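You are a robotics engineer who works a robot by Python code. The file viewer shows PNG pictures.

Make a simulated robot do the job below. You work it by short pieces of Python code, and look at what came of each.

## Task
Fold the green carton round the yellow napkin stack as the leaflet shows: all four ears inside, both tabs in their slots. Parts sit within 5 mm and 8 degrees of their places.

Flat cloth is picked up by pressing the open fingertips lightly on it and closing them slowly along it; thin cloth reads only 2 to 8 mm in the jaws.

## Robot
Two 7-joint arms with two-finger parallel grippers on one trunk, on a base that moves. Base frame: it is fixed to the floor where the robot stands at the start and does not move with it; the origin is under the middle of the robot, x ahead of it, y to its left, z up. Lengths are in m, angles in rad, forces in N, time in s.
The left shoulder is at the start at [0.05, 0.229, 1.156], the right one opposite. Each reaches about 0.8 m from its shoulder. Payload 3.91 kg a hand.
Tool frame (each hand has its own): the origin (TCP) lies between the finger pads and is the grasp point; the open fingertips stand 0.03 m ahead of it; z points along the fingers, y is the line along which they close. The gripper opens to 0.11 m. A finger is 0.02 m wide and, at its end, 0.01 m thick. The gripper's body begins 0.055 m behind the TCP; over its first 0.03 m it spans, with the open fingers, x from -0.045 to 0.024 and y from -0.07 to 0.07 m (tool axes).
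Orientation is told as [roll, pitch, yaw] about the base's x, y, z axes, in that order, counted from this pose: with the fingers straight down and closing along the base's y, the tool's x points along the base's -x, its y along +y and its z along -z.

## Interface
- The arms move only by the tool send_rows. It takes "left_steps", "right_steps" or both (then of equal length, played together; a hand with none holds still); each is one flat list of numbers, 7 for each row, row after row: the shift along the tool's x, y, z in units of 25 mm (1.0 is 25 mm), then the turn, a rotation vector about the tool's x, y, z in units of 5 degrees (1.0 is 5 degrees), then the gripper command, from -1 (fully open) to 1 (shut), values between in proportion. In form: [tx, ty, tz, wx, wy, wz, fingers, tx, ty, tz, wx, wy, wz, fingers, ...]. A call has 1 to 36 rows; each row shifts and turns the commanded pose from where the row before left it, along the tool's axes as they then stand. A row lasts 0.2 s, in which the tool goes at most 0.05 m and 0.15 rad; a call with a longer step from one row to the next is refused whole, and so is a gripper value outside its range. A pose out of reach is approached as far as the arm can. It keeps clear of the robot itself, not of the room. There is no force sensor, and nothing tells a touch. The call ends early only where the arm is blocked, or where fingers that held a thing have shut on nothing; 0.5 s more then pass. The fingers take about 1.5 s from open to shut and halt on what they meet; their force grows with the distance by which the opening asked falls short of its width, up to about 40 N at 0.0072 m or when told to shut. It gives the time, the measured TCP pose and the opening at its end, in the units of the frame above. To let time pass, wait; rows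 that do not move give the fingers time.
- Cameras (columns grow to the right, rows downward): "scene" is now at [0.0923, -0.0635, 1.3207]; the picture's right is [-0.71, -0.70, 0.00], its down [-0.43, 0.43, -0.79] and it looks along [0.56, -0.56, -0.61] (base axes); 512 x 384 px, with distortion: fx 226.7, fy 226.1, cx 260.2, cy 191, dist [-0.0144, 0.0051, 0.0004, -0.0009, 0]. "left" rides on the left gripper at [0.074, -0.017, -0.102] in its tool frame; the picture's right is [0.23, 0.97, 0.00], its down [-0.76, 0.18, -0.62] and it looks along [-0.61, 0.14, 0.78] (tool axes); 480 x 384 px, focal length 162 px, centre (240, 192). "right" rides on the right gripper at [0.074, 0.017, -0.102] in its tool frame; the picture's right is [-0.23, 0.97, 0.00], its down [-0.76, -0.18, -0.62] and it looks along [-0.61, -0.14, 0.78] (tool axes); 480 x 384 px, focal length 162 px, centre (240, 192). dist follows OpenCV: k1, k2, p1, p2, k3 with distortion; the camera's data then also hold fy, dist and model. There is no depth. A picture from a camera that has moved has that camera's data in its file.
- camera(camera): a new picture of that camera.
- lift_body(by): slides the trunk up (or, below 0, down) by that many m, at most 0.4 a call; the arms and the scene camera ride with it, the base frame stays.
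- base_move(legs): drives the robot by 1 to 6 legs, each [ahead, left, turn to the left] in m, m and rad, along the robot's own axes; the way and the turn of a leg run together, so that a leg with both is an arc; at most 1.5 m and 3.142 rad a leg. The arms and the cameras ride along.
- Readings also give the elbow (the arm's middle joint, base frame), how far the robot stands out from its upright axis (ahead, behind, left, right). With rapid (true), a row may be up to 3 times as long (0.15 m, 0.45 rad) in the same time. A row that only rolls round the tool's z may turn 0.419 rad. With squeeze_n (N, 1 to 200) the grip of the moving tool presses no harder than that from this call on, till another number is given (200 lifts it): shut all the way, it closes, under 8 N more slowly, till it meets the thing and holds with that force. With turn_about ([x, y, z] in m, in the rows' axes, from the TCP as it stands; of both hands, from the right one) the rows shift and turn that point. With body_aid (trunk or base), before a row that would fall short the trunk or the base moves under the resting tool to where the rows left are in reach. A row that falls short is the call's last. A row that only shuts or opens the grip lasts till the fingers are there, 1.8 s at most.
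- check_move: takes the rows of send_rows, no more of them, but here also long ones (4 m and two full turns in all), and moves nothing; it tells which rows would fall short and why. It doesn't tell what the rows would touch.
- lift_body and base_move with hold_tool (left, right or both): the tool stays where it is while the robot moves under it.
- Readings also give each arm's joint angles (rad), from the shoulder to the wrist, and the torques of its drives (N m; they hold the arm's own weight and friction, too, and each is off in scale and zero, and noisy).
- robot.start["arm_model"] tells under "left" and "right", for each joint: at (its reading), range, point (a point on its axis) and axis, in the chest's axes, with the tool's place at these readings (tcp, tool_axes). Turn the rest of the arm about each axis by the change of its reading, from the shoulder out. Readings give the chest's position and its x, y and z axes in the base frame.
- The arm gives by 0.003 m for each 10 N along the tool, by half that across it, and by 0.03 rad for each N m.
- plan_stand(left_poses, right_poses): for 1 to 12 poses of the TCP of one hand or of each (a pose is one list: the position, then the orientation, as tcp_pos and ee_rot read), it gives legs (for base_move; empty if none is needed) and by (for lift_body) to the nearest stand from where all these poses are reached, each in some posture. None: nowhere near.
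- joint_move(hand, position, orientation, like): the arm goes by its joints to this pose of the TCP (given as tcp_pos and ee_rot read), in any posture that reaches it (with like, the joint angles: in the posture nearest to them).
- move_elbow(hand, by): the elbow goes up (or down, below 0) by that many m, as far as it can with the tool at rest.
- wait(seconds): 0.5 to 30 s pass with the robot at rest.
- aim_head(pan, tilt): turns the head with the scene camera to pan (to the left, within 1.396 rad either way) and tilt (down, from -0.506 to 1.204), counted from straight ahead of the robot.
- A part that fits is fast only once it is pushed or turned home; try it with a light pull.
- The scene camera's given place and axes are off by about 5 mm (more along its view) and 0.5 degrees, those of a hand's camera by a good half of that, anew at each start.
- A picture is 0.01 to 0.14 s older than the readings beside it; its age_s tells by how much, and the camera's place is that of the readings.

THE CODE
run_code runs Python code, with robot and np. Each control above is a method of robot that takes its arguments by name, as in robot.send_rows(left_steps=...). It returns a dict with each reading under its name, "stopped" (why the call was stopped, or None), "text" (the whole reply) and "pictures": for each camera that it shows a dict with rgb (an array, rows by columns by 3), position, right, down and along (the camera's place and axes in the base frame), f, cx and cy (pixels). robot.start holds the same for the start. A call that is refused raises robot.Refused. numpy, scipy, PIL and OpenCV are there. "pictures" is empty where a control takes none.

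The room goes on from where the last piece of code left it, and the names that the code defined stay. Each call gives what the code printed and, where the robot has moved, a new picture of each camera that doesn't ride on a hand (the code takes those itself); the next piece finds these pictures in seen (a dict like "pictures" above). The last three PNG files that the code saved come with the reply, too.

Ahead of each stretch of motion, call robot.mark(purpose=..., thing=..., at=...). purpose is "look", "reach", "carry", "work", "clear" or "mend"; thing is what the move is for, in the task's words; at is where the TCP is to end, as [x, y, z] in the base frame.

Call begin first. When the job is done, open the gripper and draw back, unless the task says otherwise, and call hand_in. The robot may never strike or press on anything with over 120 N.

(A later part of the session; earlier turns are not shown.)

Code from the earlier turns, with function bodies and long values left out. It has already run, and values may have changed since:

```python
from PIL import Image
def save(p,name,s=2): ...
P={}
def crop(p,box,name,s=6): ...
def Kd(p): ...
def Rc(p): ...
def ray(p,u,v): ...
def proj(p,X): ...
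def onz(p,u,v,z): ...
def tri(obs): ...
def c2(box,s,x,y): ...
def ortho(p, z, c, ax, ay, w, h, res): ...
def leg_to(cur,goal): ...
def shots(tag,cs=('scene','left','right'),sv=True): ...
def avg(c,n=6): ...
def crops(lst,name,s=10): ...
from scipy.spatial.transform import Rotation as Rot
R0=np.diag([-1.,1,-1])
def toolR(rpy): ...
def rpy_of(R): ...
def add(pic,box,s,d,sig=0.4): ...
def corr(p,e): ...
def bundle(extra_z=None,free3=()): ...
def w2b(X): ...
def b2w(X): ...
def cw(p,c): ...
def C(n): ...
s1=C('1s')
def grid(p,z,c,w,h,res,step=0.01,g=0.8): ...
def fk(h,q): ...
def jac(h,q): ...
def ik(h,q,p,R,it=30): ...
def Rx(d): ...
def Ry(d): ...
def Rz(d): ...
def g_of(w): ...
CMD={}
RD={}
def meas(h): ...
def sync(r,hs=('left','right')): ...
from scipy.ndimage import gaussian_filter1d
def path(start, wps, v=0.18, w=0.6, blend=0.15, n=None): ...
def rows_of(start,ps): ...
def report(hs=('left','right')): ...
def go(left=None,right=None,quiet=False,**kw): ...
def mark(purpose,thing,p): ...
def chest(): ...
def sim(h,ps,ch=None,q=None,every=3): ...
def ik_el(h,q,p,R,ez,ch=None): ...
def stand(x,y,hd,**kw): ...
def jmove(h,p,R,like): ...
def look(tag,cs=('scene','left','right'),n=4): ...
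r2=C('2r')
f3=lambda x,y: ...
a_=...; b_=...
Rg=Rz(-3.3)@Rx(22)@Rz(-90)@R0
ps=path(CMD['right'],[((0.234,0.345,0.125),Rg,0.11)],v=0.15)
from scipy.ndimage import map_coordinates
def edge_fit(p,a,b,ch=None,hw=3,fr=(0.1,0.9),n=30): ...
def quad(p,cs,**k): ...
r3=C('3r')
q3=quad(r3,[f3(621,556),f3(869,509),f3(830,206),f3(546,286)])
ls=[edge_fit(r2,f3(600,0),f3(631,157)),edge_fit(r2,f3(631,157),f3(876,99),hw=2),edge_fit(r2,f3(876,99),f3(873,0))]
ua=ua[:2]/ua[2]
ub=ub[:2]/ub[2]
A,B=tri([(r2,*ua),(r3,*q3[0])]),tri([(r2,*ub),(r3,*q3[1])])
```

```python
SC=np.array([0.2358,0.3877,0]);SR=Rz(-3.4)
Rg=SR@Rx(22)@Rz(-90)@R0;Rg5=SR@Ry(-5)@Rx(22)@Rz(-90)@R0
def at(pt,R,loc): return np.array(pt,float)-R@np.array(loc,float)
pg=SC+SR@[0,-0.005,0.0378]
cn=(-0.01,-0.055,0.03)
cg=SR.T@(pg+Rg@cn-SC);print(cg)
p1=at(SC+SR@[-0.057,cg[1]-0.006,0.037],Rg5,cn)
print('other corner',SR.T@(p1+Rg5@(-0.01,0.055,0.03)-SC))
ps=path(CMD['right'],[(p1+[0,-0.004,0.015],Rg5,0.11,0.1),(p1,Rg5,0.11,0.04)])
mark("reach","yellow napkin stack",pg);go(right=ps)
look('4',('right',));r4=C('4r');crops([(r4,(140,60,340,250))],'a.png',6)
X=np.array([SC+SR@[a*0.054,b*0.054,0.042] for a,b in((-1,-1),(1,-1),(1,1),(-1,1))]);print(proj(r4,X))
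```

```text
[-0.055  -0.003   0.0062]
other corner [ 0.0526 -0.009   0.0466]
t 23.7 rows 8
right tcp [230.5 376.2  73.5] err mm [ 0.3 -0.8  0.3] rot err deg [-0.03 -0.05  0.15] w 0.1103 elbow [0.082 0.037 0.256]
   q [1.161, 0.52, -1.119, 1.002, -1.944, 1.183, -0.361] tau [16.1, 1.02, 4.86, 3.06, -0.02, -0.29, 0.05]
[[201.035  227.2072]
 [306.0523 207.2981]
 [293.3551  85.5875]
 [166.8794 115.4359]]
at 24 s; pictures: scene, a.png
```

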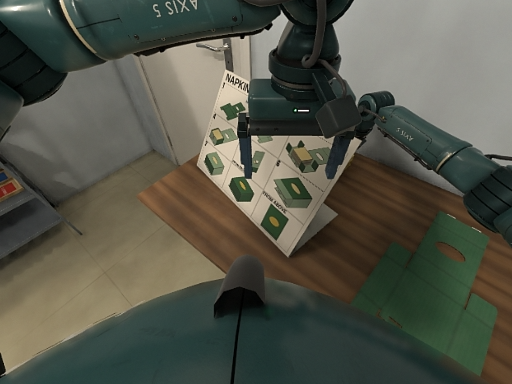

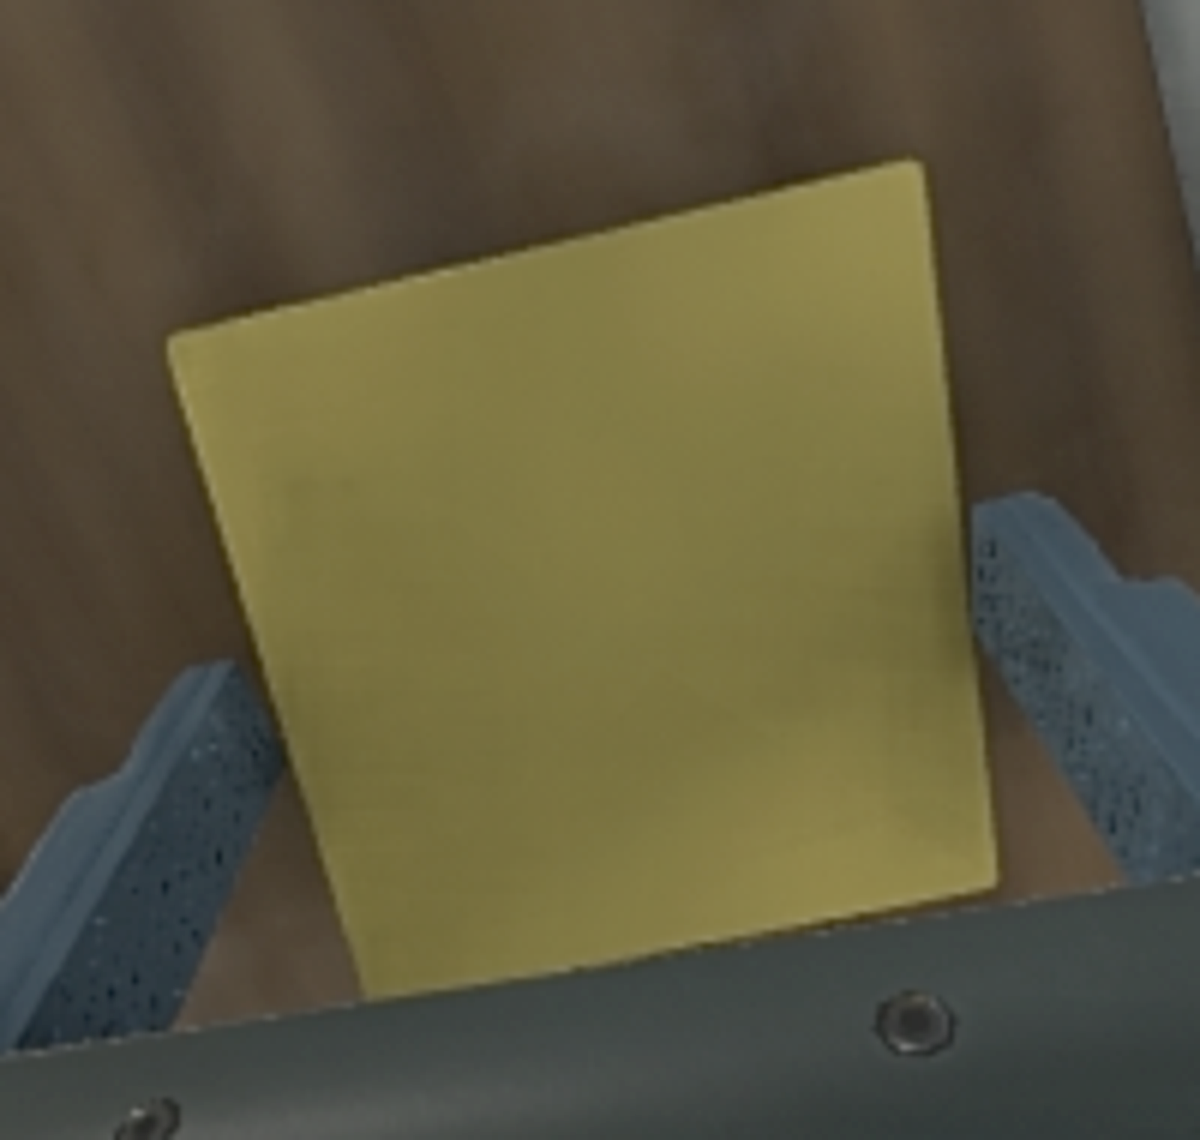

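```python
p2=at(SC+SR@[-0.0542,cg[1]-0.006,0.0365],Rg5,cn)
p3=at(SC+SR@[-0.0542,cg[1]-0.006,0.034],Rg,cn)
pg2=pg+SR@[0.0005,0,0]
ps=path(CMD['right'],[(p2,Rg5,0.11,0.008),(p3,Rg,0.11,0.01),(pg2,Rg,0.11,0.04)],blend=0.1)
go(right=ps)
look('5',('right',));r5=C('5r');crops([(r5,(120,60,360,250))],'a.png',6)
print((proj(r5,X)-[120,60]+.5)*6)
```

```text
t 26.5 rows 12
right tcp [234.9 382.8  38.6] err mm [-1.1  0.1  0.8] rot err deg [-0.07 -0.26  0.13] w 0.1103 elbow [0.065 0.064 0.249]
   q [1.147, 0.428, -1.093, 0.773, -1.862, 1.148, -0.508] tau [16.61, 1.7, 4.1, 3.55, 0.11, -0.19, 0.08]
[[ 418.6179 1147.5451]
 [1204.509  1045.4665]
 [1127.0731   86.1794]
 [ 144.4404  345.4203]]
at 26 s; pictures: scene, a.png
```

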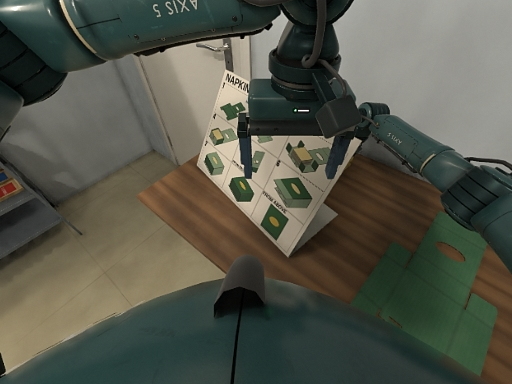

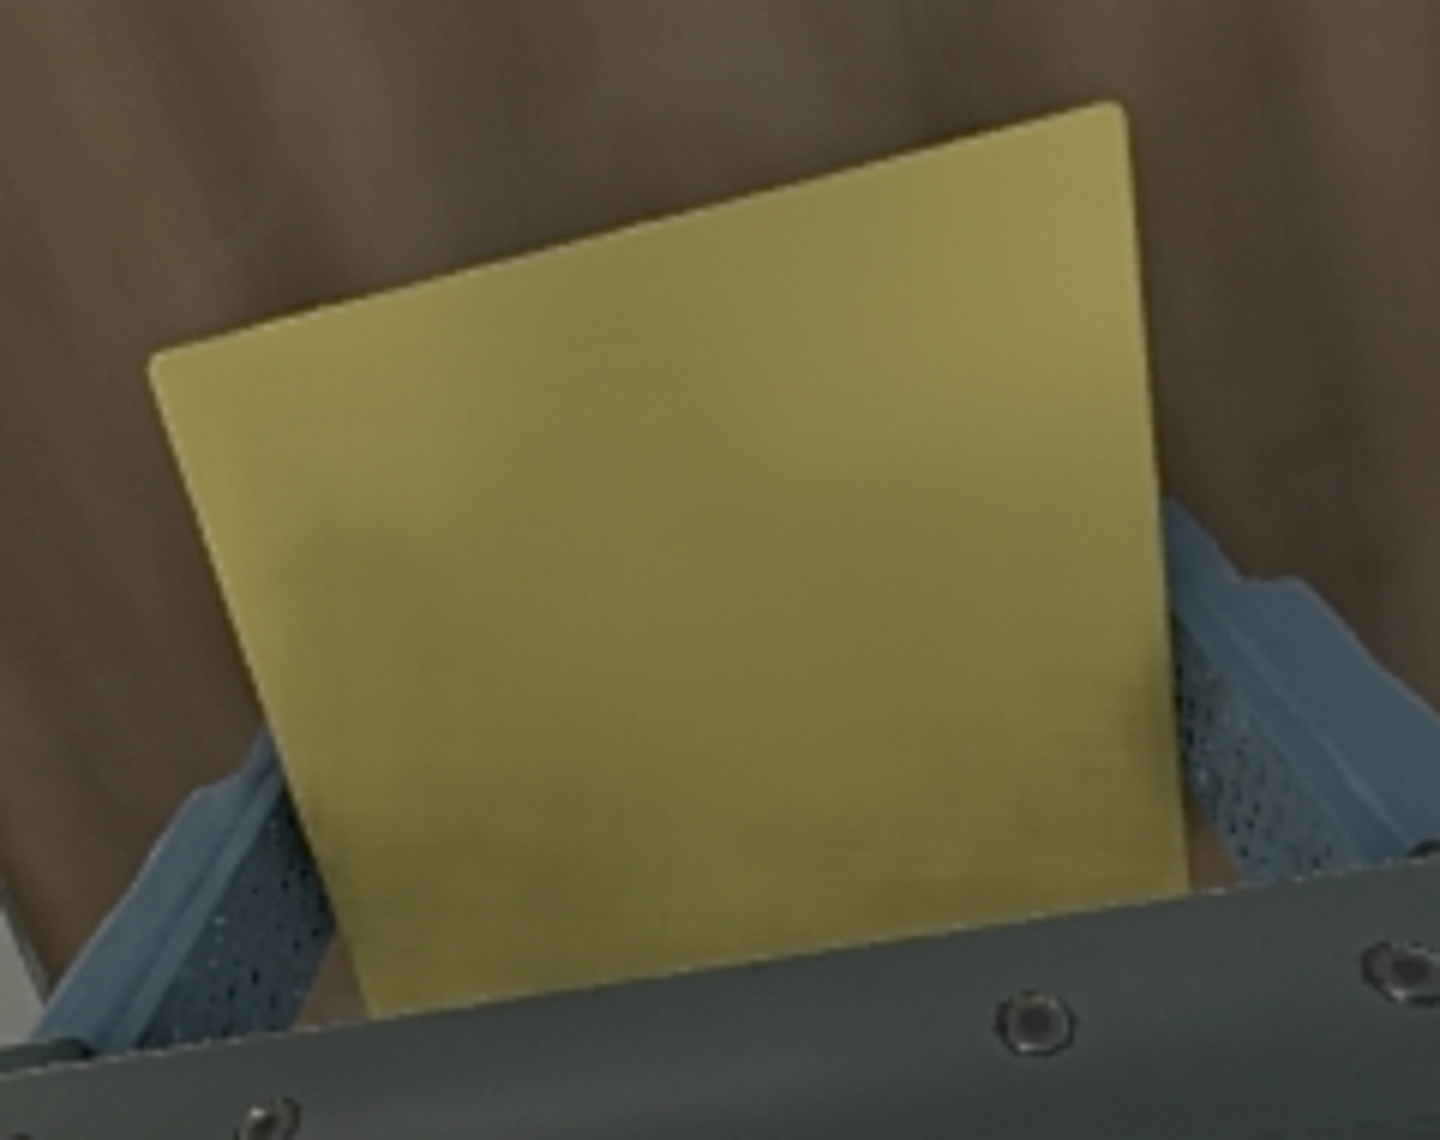

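```python
p,R,w=CMD['right']
go(right=[(p,R,0.0)],squeeze_n=15)
assert 0.1<RD['right_width']<0.1095
Rpl=Rx(22)@Rz(-90)@R0
pr=path(CMD['right'],[(pg+[0,-0.015,0.05],Rg,0.0,0.1),((0.215,0.16,0.11),Rg,0.0,0.2),((0.15,0.06,0.11),Rpl,0.0,0.2),((0.03,0.0,0.11),Rpl,0.0,0.2)],blend=0.2)
cp,cR=chest()
pl=path(CMD['left'],[(cp+cR@[0.32,0.15,-0.08],cR@Rz(30)@Rx(-20)@Rz(90)@R0,0.05)],w=0.66,blend=0.2)
sim('right',pr);sim('left',pl);
n=max(len(pr),len(pl));pr+=[pr[-1]]*(n-len(pr));pl+=[pl[-1]]*(n-len(pl))
print(robot.check_move(right_steps=rows_of(CMD['right'],pr),left_steps=rows_of(CMD['left'],pl))['text'])
```

```text
t 27.4 rows 1
right tcp [235.1 382.7  38.7] err mm [-0.9  0.   0.9] rot err deg [-0.07 -0.26  0.13] w 0.1081 elbow [0.065 0.064 0.249]
   q [1.147, 0.428, -1.093, 0.775, -1.862, 1.148, -0.508] tau [16.74, 1.02, 3.96, 3.22, 0.14, -0.17, 0.02]
0 [0.236 0.382 0.039] q [ 1.15  0.42 -1.09  0.76 -1.86  1.15 -0.52] e 0.0000 elb [0.066 0.063 0.249] wr [0.232 0.311 0.215]
3 [0.235 0.369 0.071] q [ 1.17  0.51 -1.08  0.91 -1.85  1.22 -0.45] e 0.0000 elb [0.078 0.04  0.258] wr [0.231 0.298 0.248]
6 [0.227 0.285 0.097] q [ 1.08  0.82 -1.04  1.32 -1.8   1.27 -0.35] e 0.0000 elb [ 0.092 -0.056  0.261] wr [0.223 0.214 0.273]
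9 [0.212 0.173 0.108] q [ 0.92  1.18 -0.97  1.65 -1.67  1.21 -0.36] e 0.0000 elb [ 0.075 -0.168  0.288] wr [0.208 0.102 0.284]
12 [0.156 0.076 0.11 ] q [ 0.73  1.59 -0.99  1.98 -1.49  0.98 -0.44] e 0.0000 elb [ 0.026 -0.257  0.359] wr [0.155 0.005 0.286]
15 [0.064 0.017 0.11 ] q [ 0.66  1.94 -1.15  2.33 -1.49  0.68 -0.42] e 0.0000 elb [-0.032 -0.294  0.44 ] wr [ 0.064 -0.054  0.286]
18 [0.03 0.   0.11] q [ 0.65  2.05 -1.24  2.45 -1.55  0.58 -0.4 ] e 0.0000 elb [-0.053 -0.299  0.464] wr [ 0.03  -0.071  0.286]
0 [-0.116  0.291  0.297] q [ 1.81  0.12 -1.4   1.72 -1.31  1.73 -1.5 ] e 0.0000 elb [-0.324  0.503  0.435] wr [-0.116  0.292  0.487]
3 [-0.136  0.306  0.295] q [ 1.8   0.23 -1.4   1.82 -1.28  1.68 -1.25] e 0.0000 elb [-0.35   0.524  0.432] wr [-0.14   0.315  0.485]
6 [-0.166  0.329  0.292] q [ 1.79  0.4  -1.39  1.96 -1.26  1.6  -0.89] e 0.0000 elb [-0.395  0.552  0.427] wr [-0.18   0.349  0.48 ]
9 [-0.197  0.351  0.288] q [ 1.79  0.58 -1.4   2.1  -1.26  1.53 -0.54] e 0.0000 elb [-0.447  0.572  0.421] wr [-0.223  0.379  0.474]
12 [-0.227  0.374  0.285] q [ 1.8   0.77 -1.4   2.23 -1.27  1.46 -0.21] e 0.0000 elb [-0.503  0.583  0.416] wr [-0.269  0.402  0.468]
15 [-0.258  0.397  0.281] q [ 1.81  0.95 -1.41  2.34 -1.3   1.41  0.12] e 0.0000 elb [-0.56   0.583  0.409] wr [-0.313  0.42   0.462]
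18 [-0.277  0.412  0.279] q [ 1.82  1.07 -1.42  2.4  -1.32  1.4   0.32] e 0.0000 elb [-0.595  0.577  0.403] wr [-0.34   0.429  0.458]
19 [-0.278  0.412  0.279] q [ 1.82  1.07 -1.42  2.4  -1.32  1.4   0.32] e 0.0000 elb [-0.596  0.577  0.403] wr [-0.34   0.429  0.458]
every row is in reach
at 27 s; pictures: scene
```

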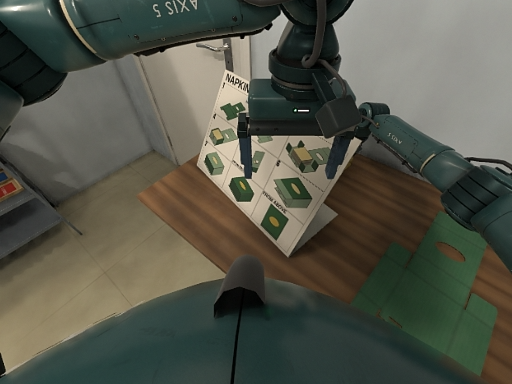

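```python
pr=path(CMD['right'],[(pg+[0,-0.015,0.05],Rg,0.0,0.1),((0.213,0.16,0.11),Rg,0.0,0.2),((0.09,0.03,0.11),Rpl,0.0,0.2)],blend=0.2)
pl=path(CMD['left'],[(cp+cR@[0.32,0.15,-0.08],cR@Rz(30)@Rx(-20)@Rz(90)@R0,0.05)],w=0.72,blend=0.15)
mark("carry","yellow napkin stack",(0,-0.005,0.04))
go(left=pl,right=pr)
assert RD['right_width']>0.1
stand(-0.42,0,0,hold_tool='right');report()
look('6');save(P['6s'],'a.png',3);save(P['6r'],'b.png',2);save(P['6l'],'c.png',2)
```

```text
t 31.5 rows 18
left tcp [-277.7  412.6  280.6] err mm [-0.1  0.7  1.4] rot err deg [-0.08 -0.09  0.15] w 0.0497 elbow [-0.597  0.576  0.401]
   q [1.805, 1.077, -1.389, 2.403, -1.314, 1.41, 0.325] tau [6.96, -2.35, 4.98, -0.57, 0.0, -0.31, -0.09]
right tcp [ 89.1  30.1 109.8] err mm [-0.9  0.1 -0.2] rot err deg [0.   0.11 0.09] w 0.1081 elbow [-0.017 -0.285  0.42 ]
   q [0.684, 1.862, -1.117, 2.248, -1.468, 0.756, -0.44] tau [3.98, 7.95, 5.04, 0.26, 0.11, -0.24, 0.02]
stand [-0.4218  0.003 ] -0.224058921446717 None 38.4
left tcp [-100.9  150.3  280.6] err mm [0. 0. 0.] rot err deg [0. 0. 0.] w 0.0497 elbow [-0.211  0.494  0.402]
   q [1.805, 1.077, -1.389, 2.403, -1.314, 1.41, 0.323] tau [7.61, -1.88, 5.27, -0.56, -0.1, -0.41, -0.07]
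right tcp [ 88.6  26.  111. ] err mm [0. 0. 0.] rot err deg [0. 0. 0.] w 0.1081 elbow [-0.091 -0.285  0.245]
   q [1.148, 0.234, -1.166, 1.356, -1.836, 1.428, -0.569] tau [15.41, -0.84, 5.66, 3.68, 0.14, -0.27, 0.04]
at 38 s; pictures: scene, a.png, b.png, c.png
```

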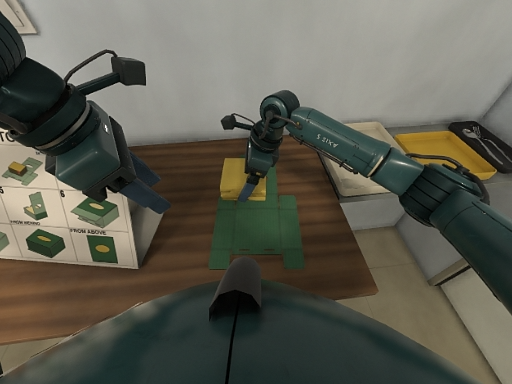

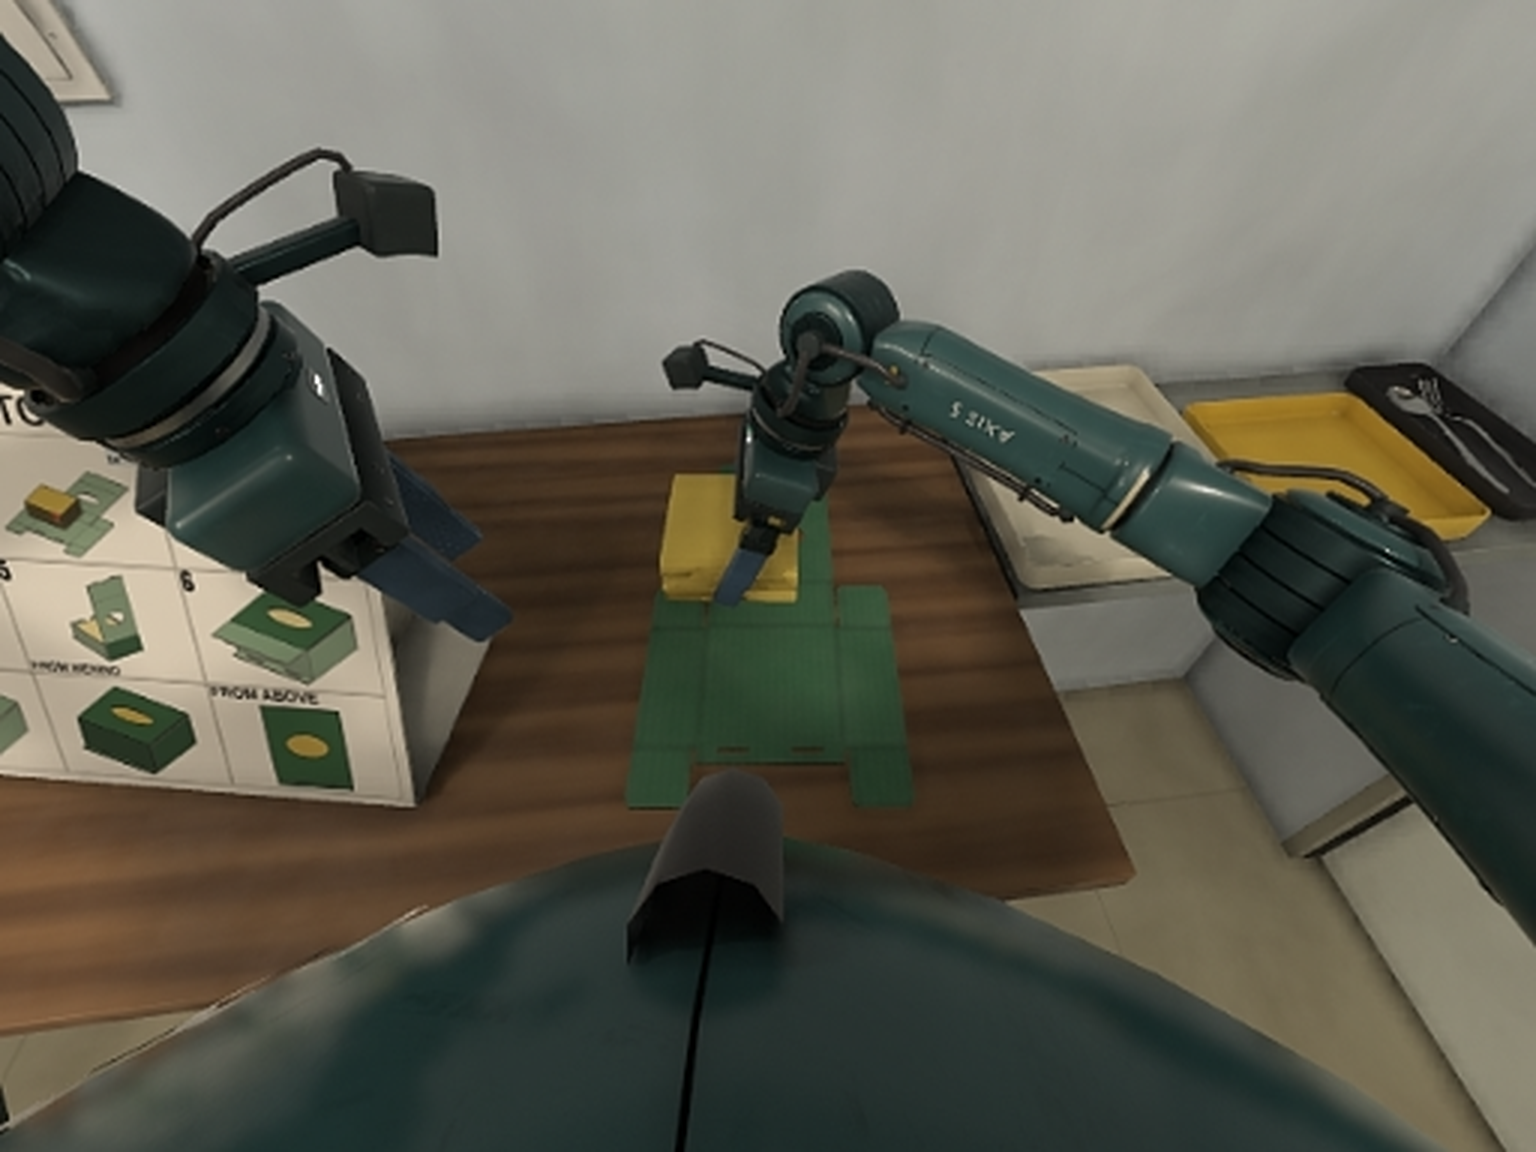

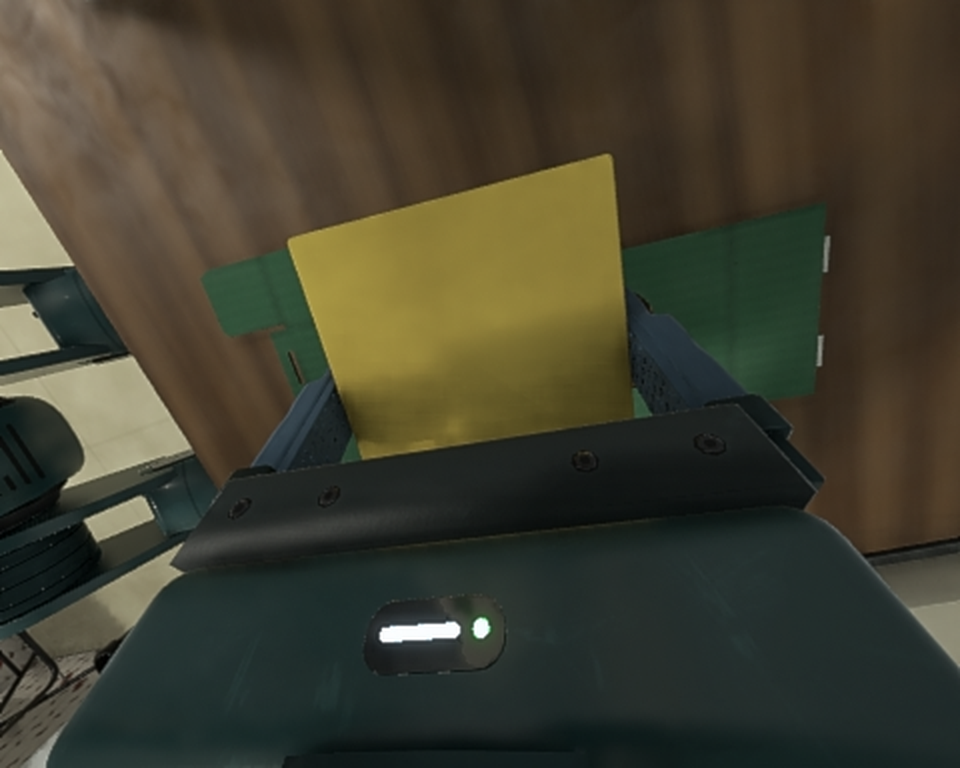

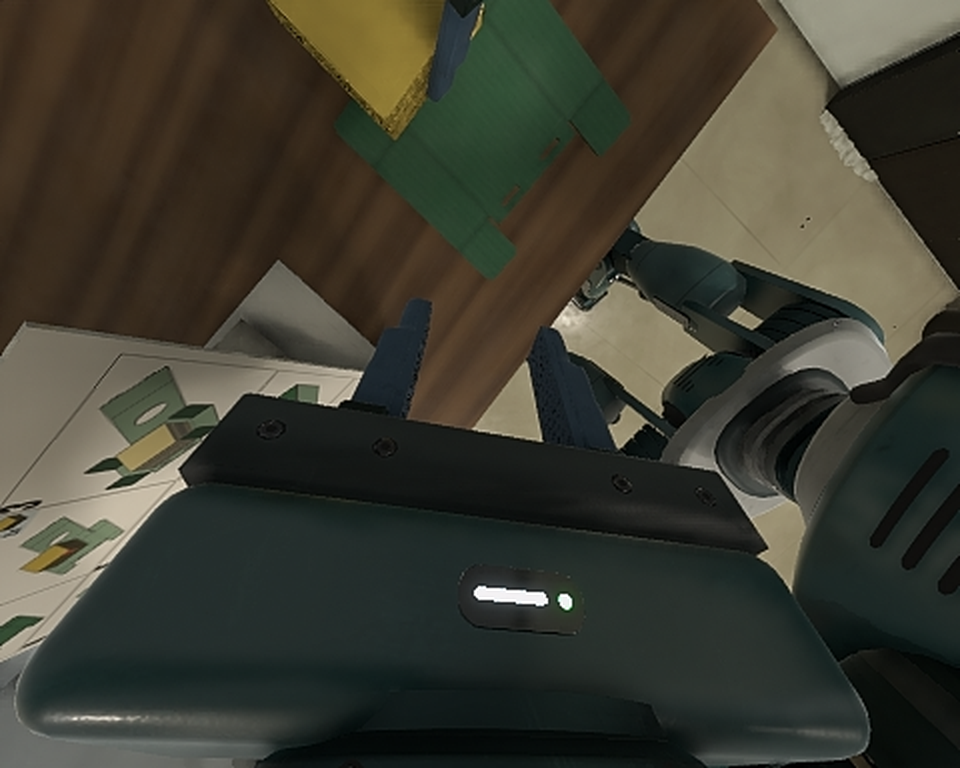

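```python
Image.fromarray(np.hstack([grid(C(k),0.002,(0.0,0),0.25,0.25,0.0004) for k in('6s','6l','6r')])).save('a.png')
Image.fromarray(grid(C('6r'),0.002,(0.26,0),0.15,0.1,0.00012)).save('b.png')
r6=C('6r');f2=lambda x,y:c2((0,0),2,x,y)
ls=[edge_fit(r6,f2(365,455),f2(288,239),ch=[.5,.5,-1]),edge_fit(r6,f2(288,239),f2(611,153)),edge_fit(r6,f2(611,153),f2(634,415),ch=[.5,.5,-1])]
p,R=meas('right')
for i in(0,1):
    u=np.cross(ls[i],ls[i+1]);print(onz(r6,*(u[:2]/u[2]),p[2]+0.0033)-p)
print(np.degrees(Rot.from_matrix(R@Rpl.T).as_rotvec()))
crops([(P['6l'],(0,160,170,310))],'c.png',8)
```

```text
[-0.0539  0.0594  0.0033]
[0.0542 0.0579 0.0033]
[ 0.0586 -0.0534 -0.6583]
at 38 s; pictures: a.png, b.png, c.png
```

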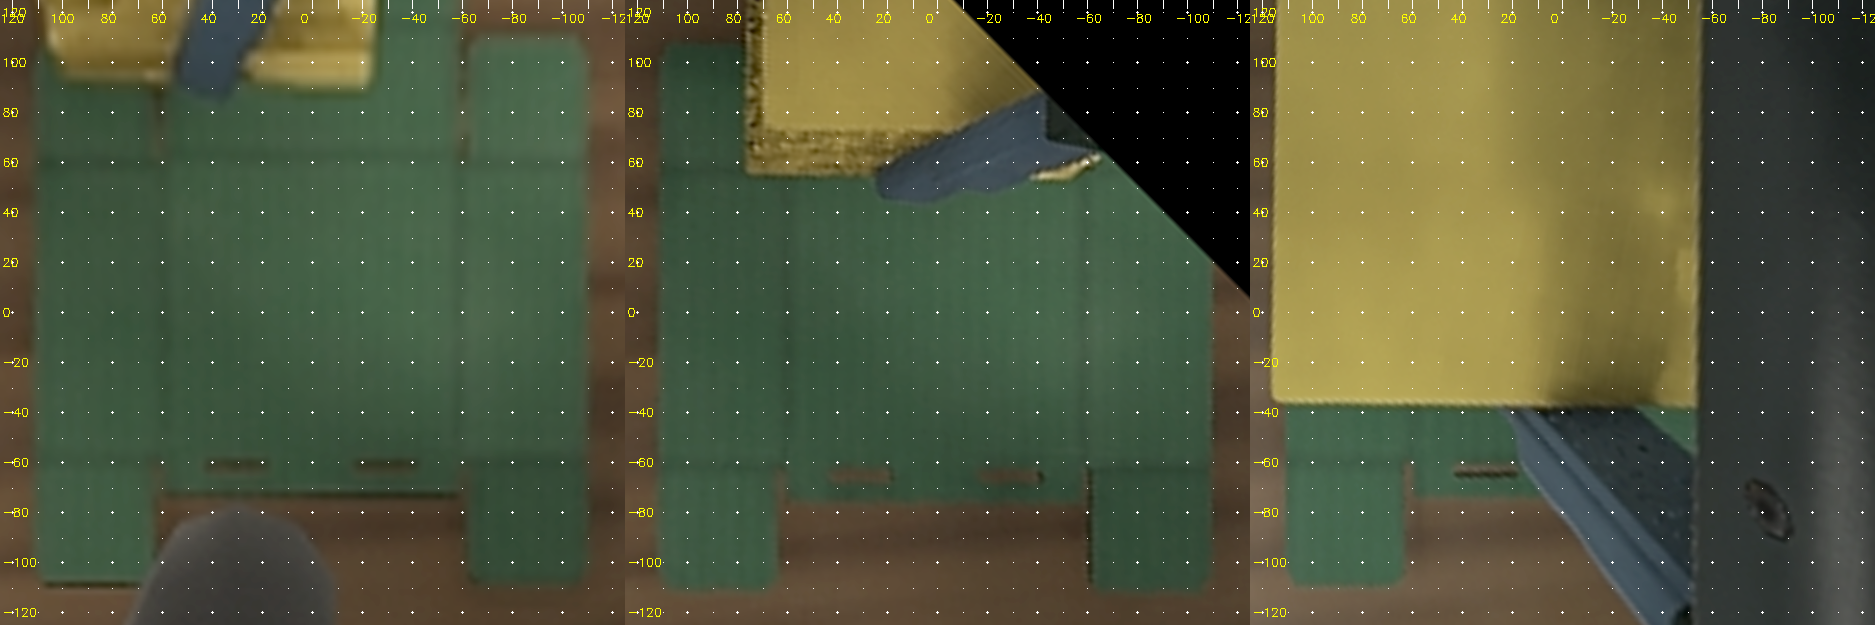

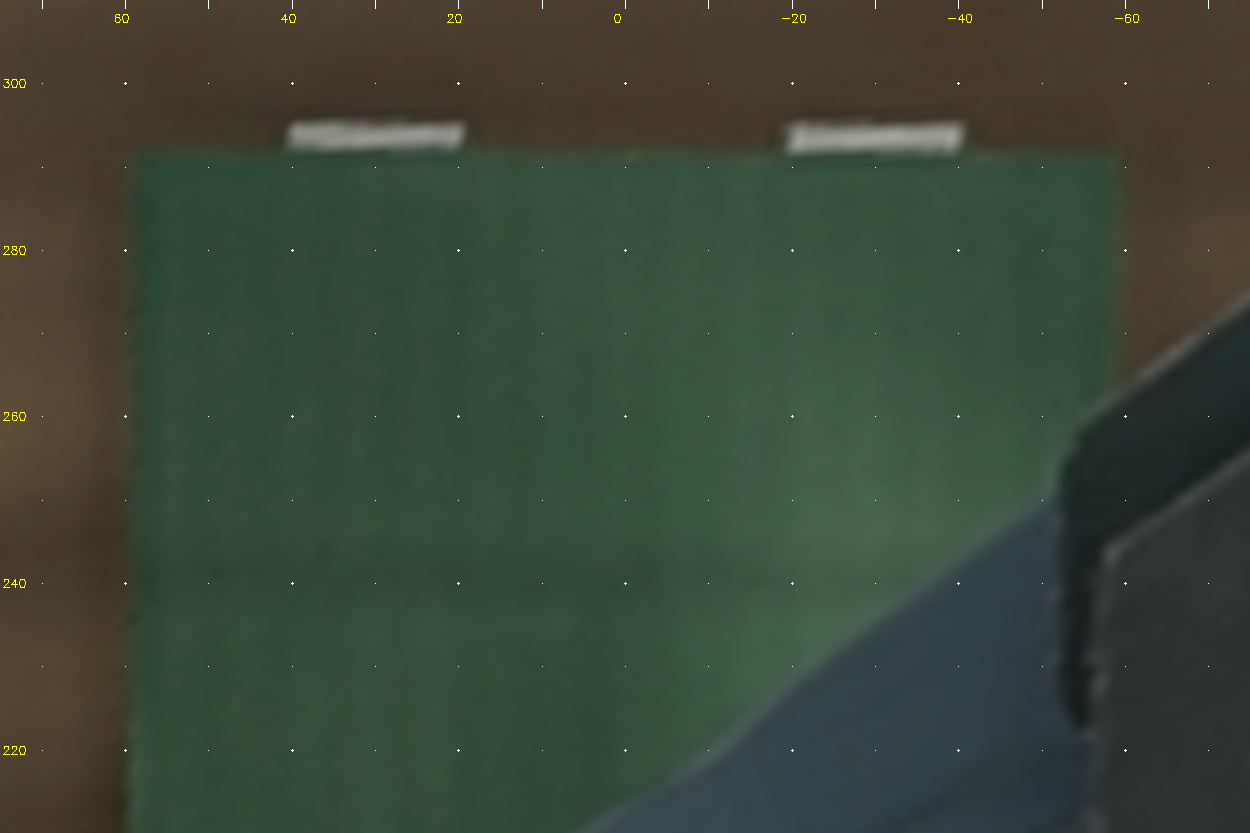

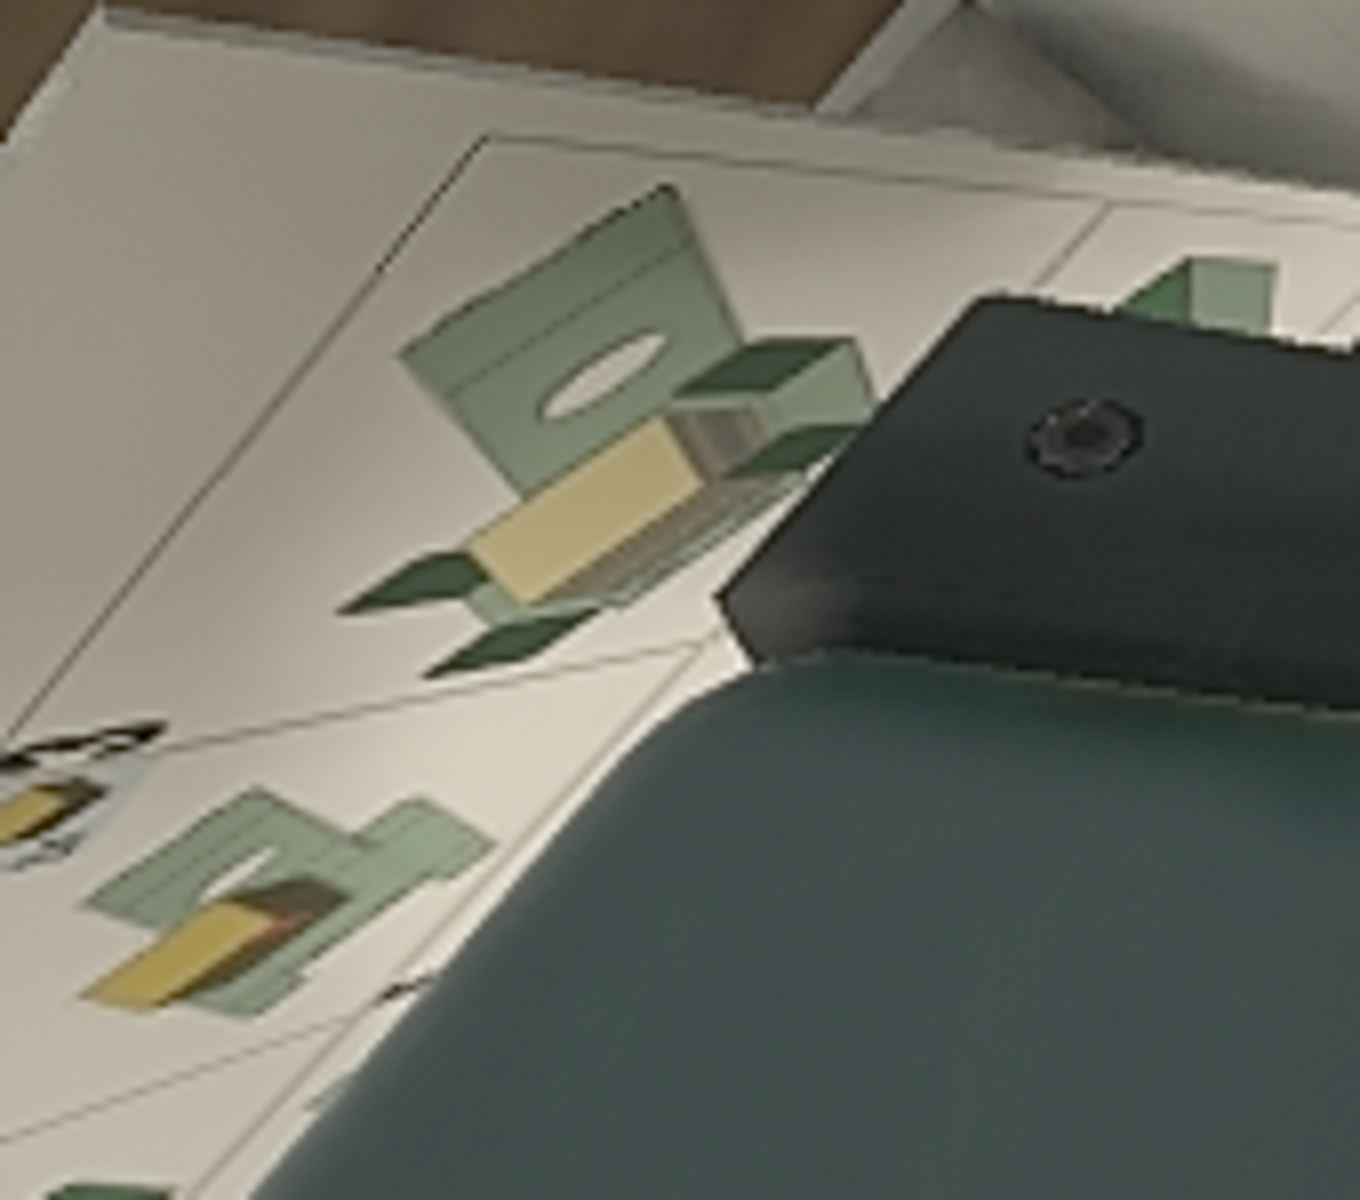

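```python
ps=path(CMD['right'],[((0.005,-0.003,0.07),Rpl,0.0,0.15),((0,-0.0047,0.048),Rpl,0.0,0.05)])
go(right=ps)
look('7')
Image.fromarray(np.hstack([grid(C(k),0.002,(0.0,0),0.25,0.25,0.0004) for k in('7s','7l','7r')])).save('a.png')
save(P['7r'],'b.png',3)
```

```text
t 40.6 rows 9
right tcp [ 1.6 -5.5 47.5] err mm [ 1.6 -0.8 -0.5] rot err deg [ 0.   -0.   -0.12] w 0.1081 elbow [-0.135 -0.349  0.196]
   q [0.958, 0.442, -1.243, 1.738, -1.953, 1.337, -0.414] tau [12.13, -0.13, 5.67, 4.05, 0.08, -0.3, 0.03]
at 41 s; pictures: scene, a.png, b.png
```

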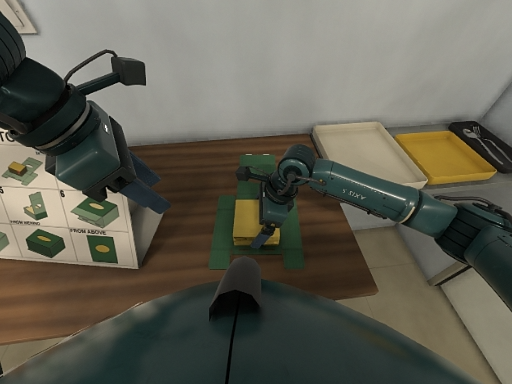

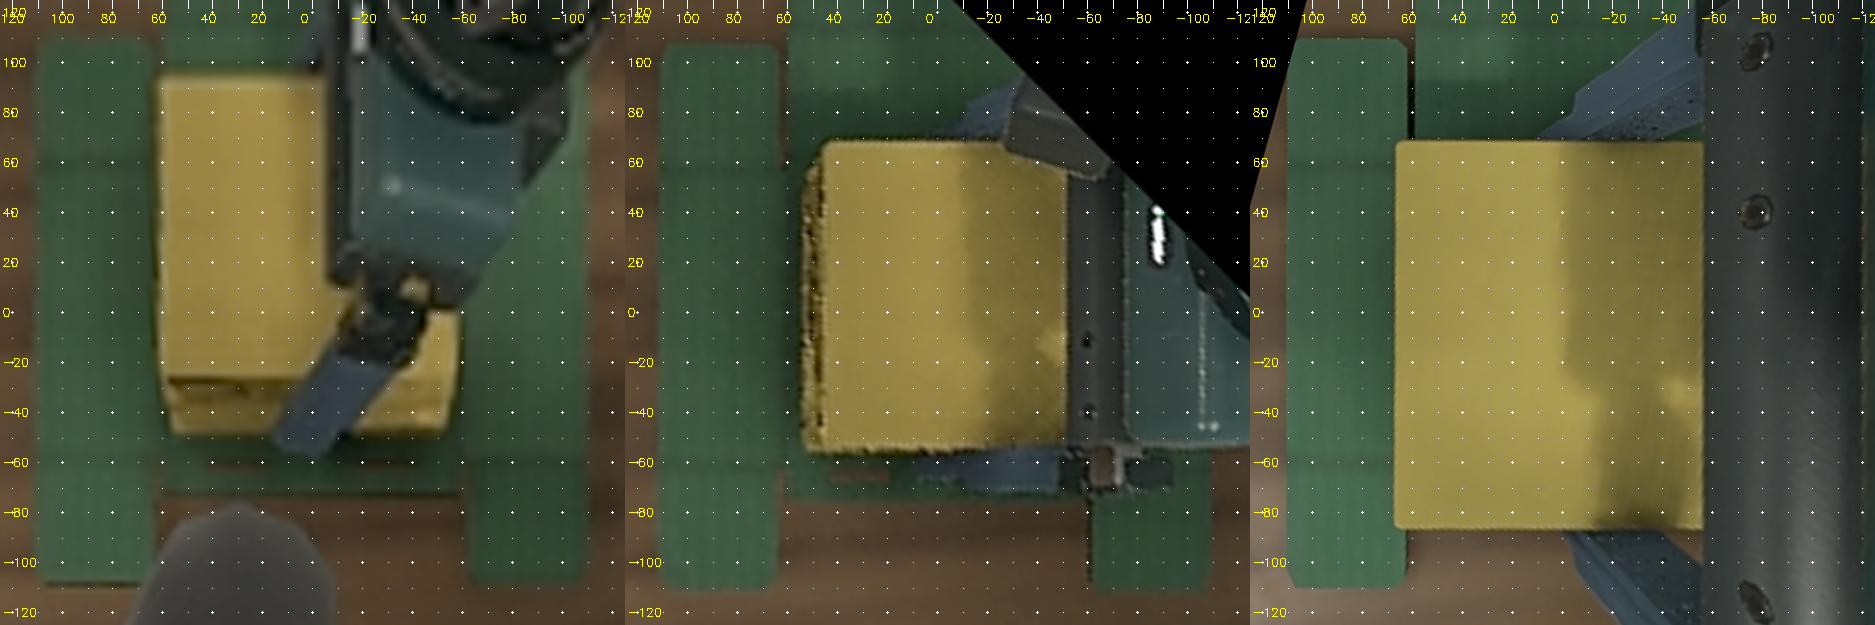

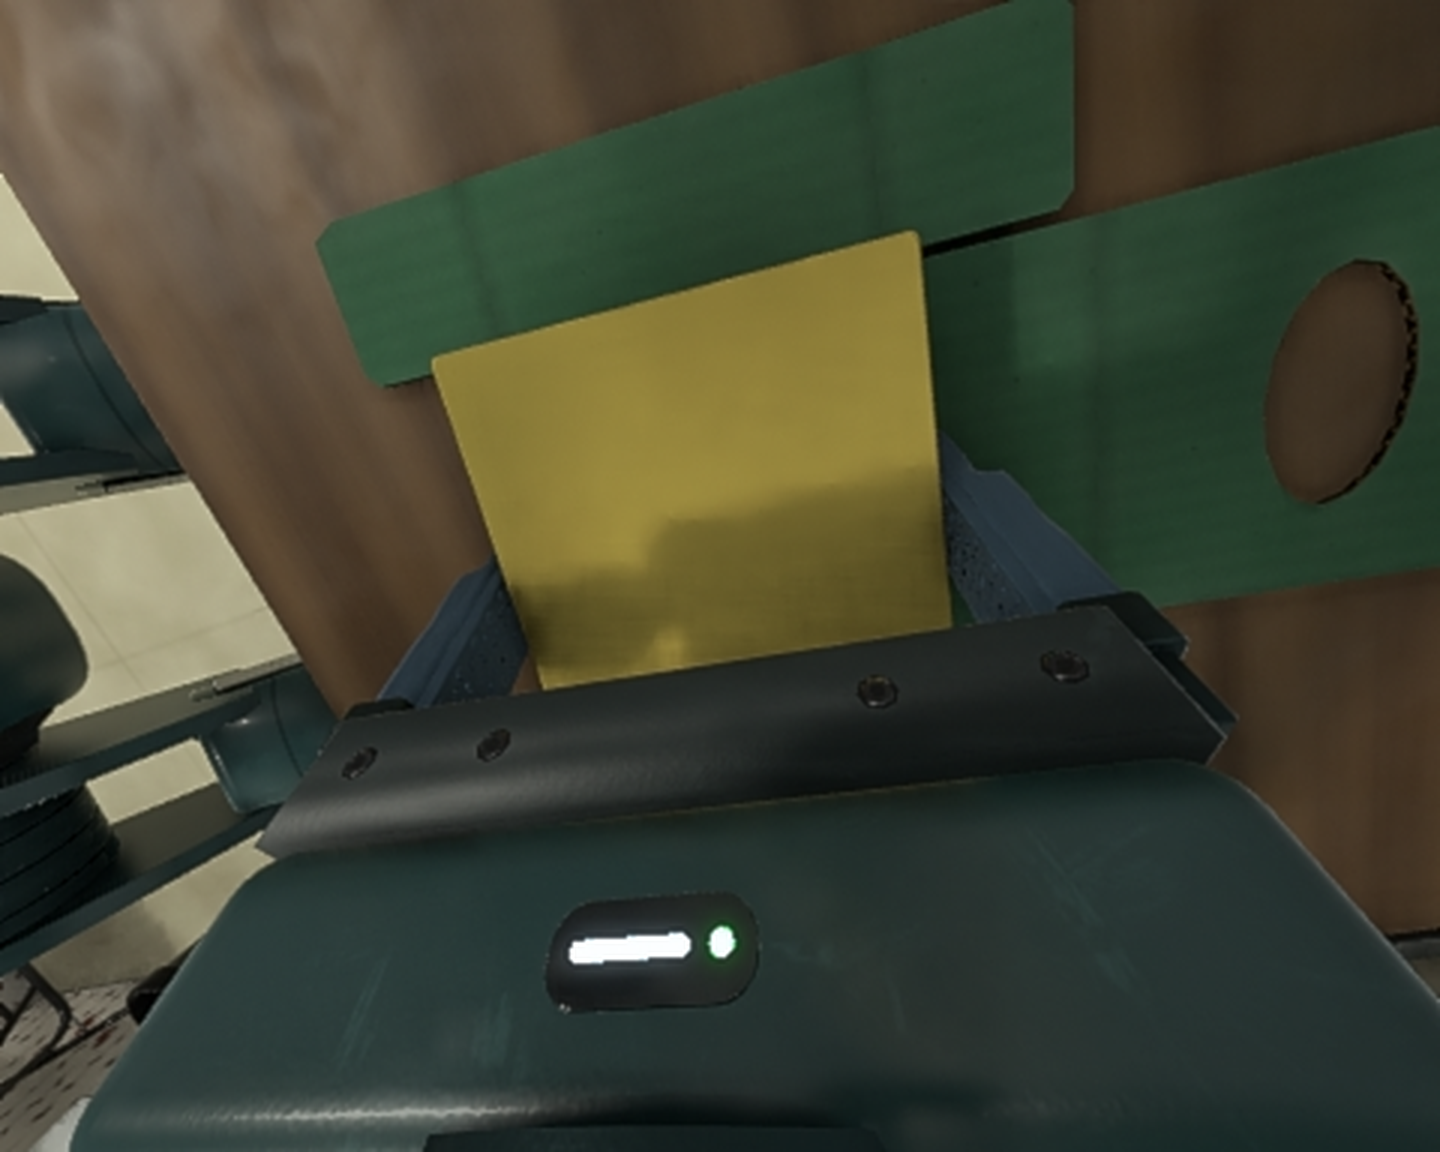

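```python
ps=path(CMD['right'],[((-0.0012,-0.0041,0.0403),Rpl,0.0,0.025)],blend=0.1)
go(right=ps)
mark("clear","yellow napkin stack",(0,-0.03,0.1))
p,R,w=CMD['right'];go(right=[(p,R,0.11)])
from scipy.spatial import cKDTree
def boxpts(lo,hi,d=0.006):
    g=[np.linspace(a,b,max(2,int((b-a)/d)+1)) for a,b in zip(lo,hi)];X=np.array(np.meshgrid(*g)).reshape(3,-1).T
    return X[(np.isclose(X,lo)|np.isclose(X,hi)).any(1)]
def cyl(r,z0,z1): return np.array([(r*np.cos(a),r*np.sin(a),z) for a in np.linspace(0,6.28,30) for z in np.linspace(z0,z1,12)])
def handpts(h,w):
    s=1 if h=='right' else -1;L_=[]
    for sg in(1,-1):
        L_+=[boxpts((-.01,w/2,0.005),(.01,w/2+.01,.03),.003)*[1,sg,1],boxpts((-.012,w/2,-0.06),(.012,w/2+.016,.005),.004)*[1,sg,1]]
    L_+=[boxpts((-.045,-.062,-.11),(.024,.062,-.055)),cyl(.04,-.16,-.11),cyl(.05,-.235,-.15),boxpts((.054,s*.017-.02,-.122),(.1,s*.017+.02,-.095)),boxpts((.065,s*.017-.02,-.14),(.11,s*.017+.025,-.1))]
    return np.vstack(L_)
HP={}
def cloud(h,c):
    k=(h,round(c[2],3))
    if k not in HP:HP[k]=handpts(h,k[1])
    return HP[k]@c[1].T+c[0]
LEAF=np.array([np.array([-0.108,0.269,0])+a*np.array([0.033,0.415,0])+b*np.array([0.166,-0.01,0.265]) for a in np.linspace(0,1,60) for b in np.linspace(0,1,50)]);LT=cKDTree(LEAF)
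def clear(pl,pr):
    n=max(len(pl),len(pr));pl=pl+[pl[-1]]*(n-len(pl));pr=pr+[pr[-1]]*(n-len(pr))
    d=[cKDTree(cloud('left',a)).query(cloud('right',b))[0].min() for a,b in zip(pl,pr)]
    dl=[LT.query(cloud('left',a))[0].min() for a in pl]
    print('hand-hand mm',(np.array(d)*1000).round().astype(int),'left-leaflet',round(min(dl),3),'lowest',round(min(cloud('left',a)[:,2].min() for a in pl),4),round(min(cloud('right',a)[:,2].min() for a in pr),4))
    print(robot.check_move(left_steps=rows_of(CMD['left'],pl[:36]),right_steps=rows_of(CMD['right'],pr[:36]))['text'])
def leafgap():
    cp,cR=chest();J=fk('left',RD['left_joint angles'])[2]@cR.T+cp
    S_=np.vstack([np.linspace(J[i],J[i+1],20) for i in range(1,6)]);print('left arm axis to leaflet',LT.query(S_)[0].min().round(3))
SG={'left':1,'right':-1}
def Rh(h): return Rz(90*SG[h])@R0
def hold_pose(h,z,w=0.05):
    s=SG[h];R=Rz(22*s)@Rx(-52*s)@Rh(h);return (at((0,0.03*s,z),R,(-0.01,0,0.03)),R,w)
def ear_pose(h,e,x,z,phi,w=0.085,y=0.086):
    # e=+1 back ear, -1 front ear; (x,z): pad tip edge, x counted outward from the middle
    s=SG[h];R=Ry(e*phi)@Rh(h);return (at((e*x,y*s,z),R,(0,-s*e*w/2,0.03)),R,w)
p,R,w=CMD['right']
pr=path(CMD['right'],[(p+[0,-0.018,0.05],R,0.11,0.08),(p+[0.002,-0.04,0.07],Rx(16)@Rh('right'),0.11,0.12),ear_pose('right',1,0.10,0.06,3.5,0.095),ear_pose('right',1,0.115,0.025,3.5),(*ear_pose('right',1,0.115,0.004,3.5),0.05)])
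pl=path(CMD['left'],[(hold_pose('left',0.10)[0]+[-0.03,0.05,0],*hold_pose('left',0)[1:],0.1),(*hold_pose('left',0.05),0.07)])
clear(pl,pr);sim('left',pl);
```

```text
t 41.6 rows 4
right tcp [-0.4 -4.6 42.2] err mm [ 0.8 -0.5  1.9] rot err deg [ 0.06 -0.   -0.12] w 0.1081 elbow [-0.133 -0.344  0.196]
   q [0.948, 0.438, -1.25, 1.733, -1.967, 1.325, -0.415] tau [11.65, -0.69, 4.85, 3.51, -0.01, -0.17, 0.09]
t 42.3 rows 1
right tcp [-0.8 -4.2 39.2] err mm [ 0.4 -0.1 -1.1] rot err deg [-0.11 -0.16 -0.07] w 0.1102 elbow [-0.133 -0.343  0.194]
   q [0.946, 0.438, -1.251, 1.731, -1.97, 1.321, -0.415] tau [12.05, -0.87, 5.57, 3.53, 0.18, -0.19, -0.01]
hand-hand mm [126 119 105  92  88  93  99 102 104 101  95  87  81  78  76  74  73  73] left-leaflet 0.042 lowest 0.05 0.0034
every row is in reach
0 [-0.1    0.15   0.279] q [ 1.8   1.08 -1.39  2.4  -1.32  1.4   0.32] e 0.0000 elb [-0.208  0.493  0.4  ] wr [-0.133  0.208  0.457]
3 [-0.084  0.136  0.239] q [ 1.65  1.13 -1.45  2.43 -1.51  1.18  0.25] e 0.0000 elb [-0.217  0.501  0.374] wr [-0.125  0.217  0.406]
6 [-0.063  0.118  0.189] q [ 1.46  1.16 -1.54  2.4  -1.74  0.88  0.15] e 0.0000 elb [-0.225  0.506  0.343] wr [-0.112  0.227  0.336]
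9 [-0.042  0.1    0.139] q [ 1.27  1.13 -1.62  2.29 -1.9   0.56  0.03] e 0.0000 elb [-0.223  0.501  0.314] wr [-0.097  0.233  0.263]
12 [-0.025  0.076  0.106] q [ 1.19  1.02 -1.64  2.17 -2.01  0.46  0.06] e 0.0000 elb [-0.201  0.483  0.29 ] wr [-0.081  0.215  0.223]
15 [-0.009  0.051  0.081] q [ 1.13  0.9  -1.63  2.07 -2.1   0.45  0.11] e 0.0000 elb [-0.179  0.459  0.27 ] wr [-0.066  0.19   0.198]
17 [-0.007  0.046  0.076] q [ 1.13  0.88 -1.63  2.05 -2.11  0.45  0.12] e 0.0000 elb [-0.175  0.454  0.266] wr [-0.063  0.185  0.193]
at 42 s; pictures: scene
```

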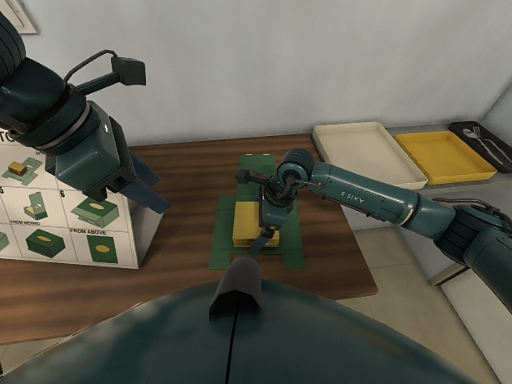

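```python
mark("reach","right back ear of the carton",pr[-1][0])
go(left=pl,right=pr);leafgap()
look('8');save(P['8r'],'a.png',3);save(P['8l'],'b.png',3)
Image.fromarray(np.hstack([grid(C(k),0.003,(0.0,0),0.25,0.28,0.0004) for k in('8s','8r')])).save('c.png')
```

```text
t 46.2 rows 18
left tcp [-5.9 46.  76.4] err mm [ 0.6 -0.3  0.1] rot err deg [0.15 0.02 0.01] w 0.0497 elbow [-0.179  0.454  0.263]
   q [1.117, 0.878, -1.618, 2.051, -2.103, 0.459, 0.105] tau [9.2, 0.17, 6.05, 4.36, -0.02, -0.75, -0.03]
right tcp [ 73.7 -87.1  34.4] err mm [-0.7 -1.1 -2.1] rot err deg [-0.06 -0.01  0.11] w 0.0849 elbow [-0.103 -0.322  0.239]
   q [1.143, 0.361, -1.347, 1.37, -1.923, 1.588, -0.614] tau [14.53, -0.09, 5.44, 2.54, 0.05, 0.06, 0.01]
left arm axis to leaflet 0.089
at 46 s; pictures: scene, a.png, b.png, c.png
```

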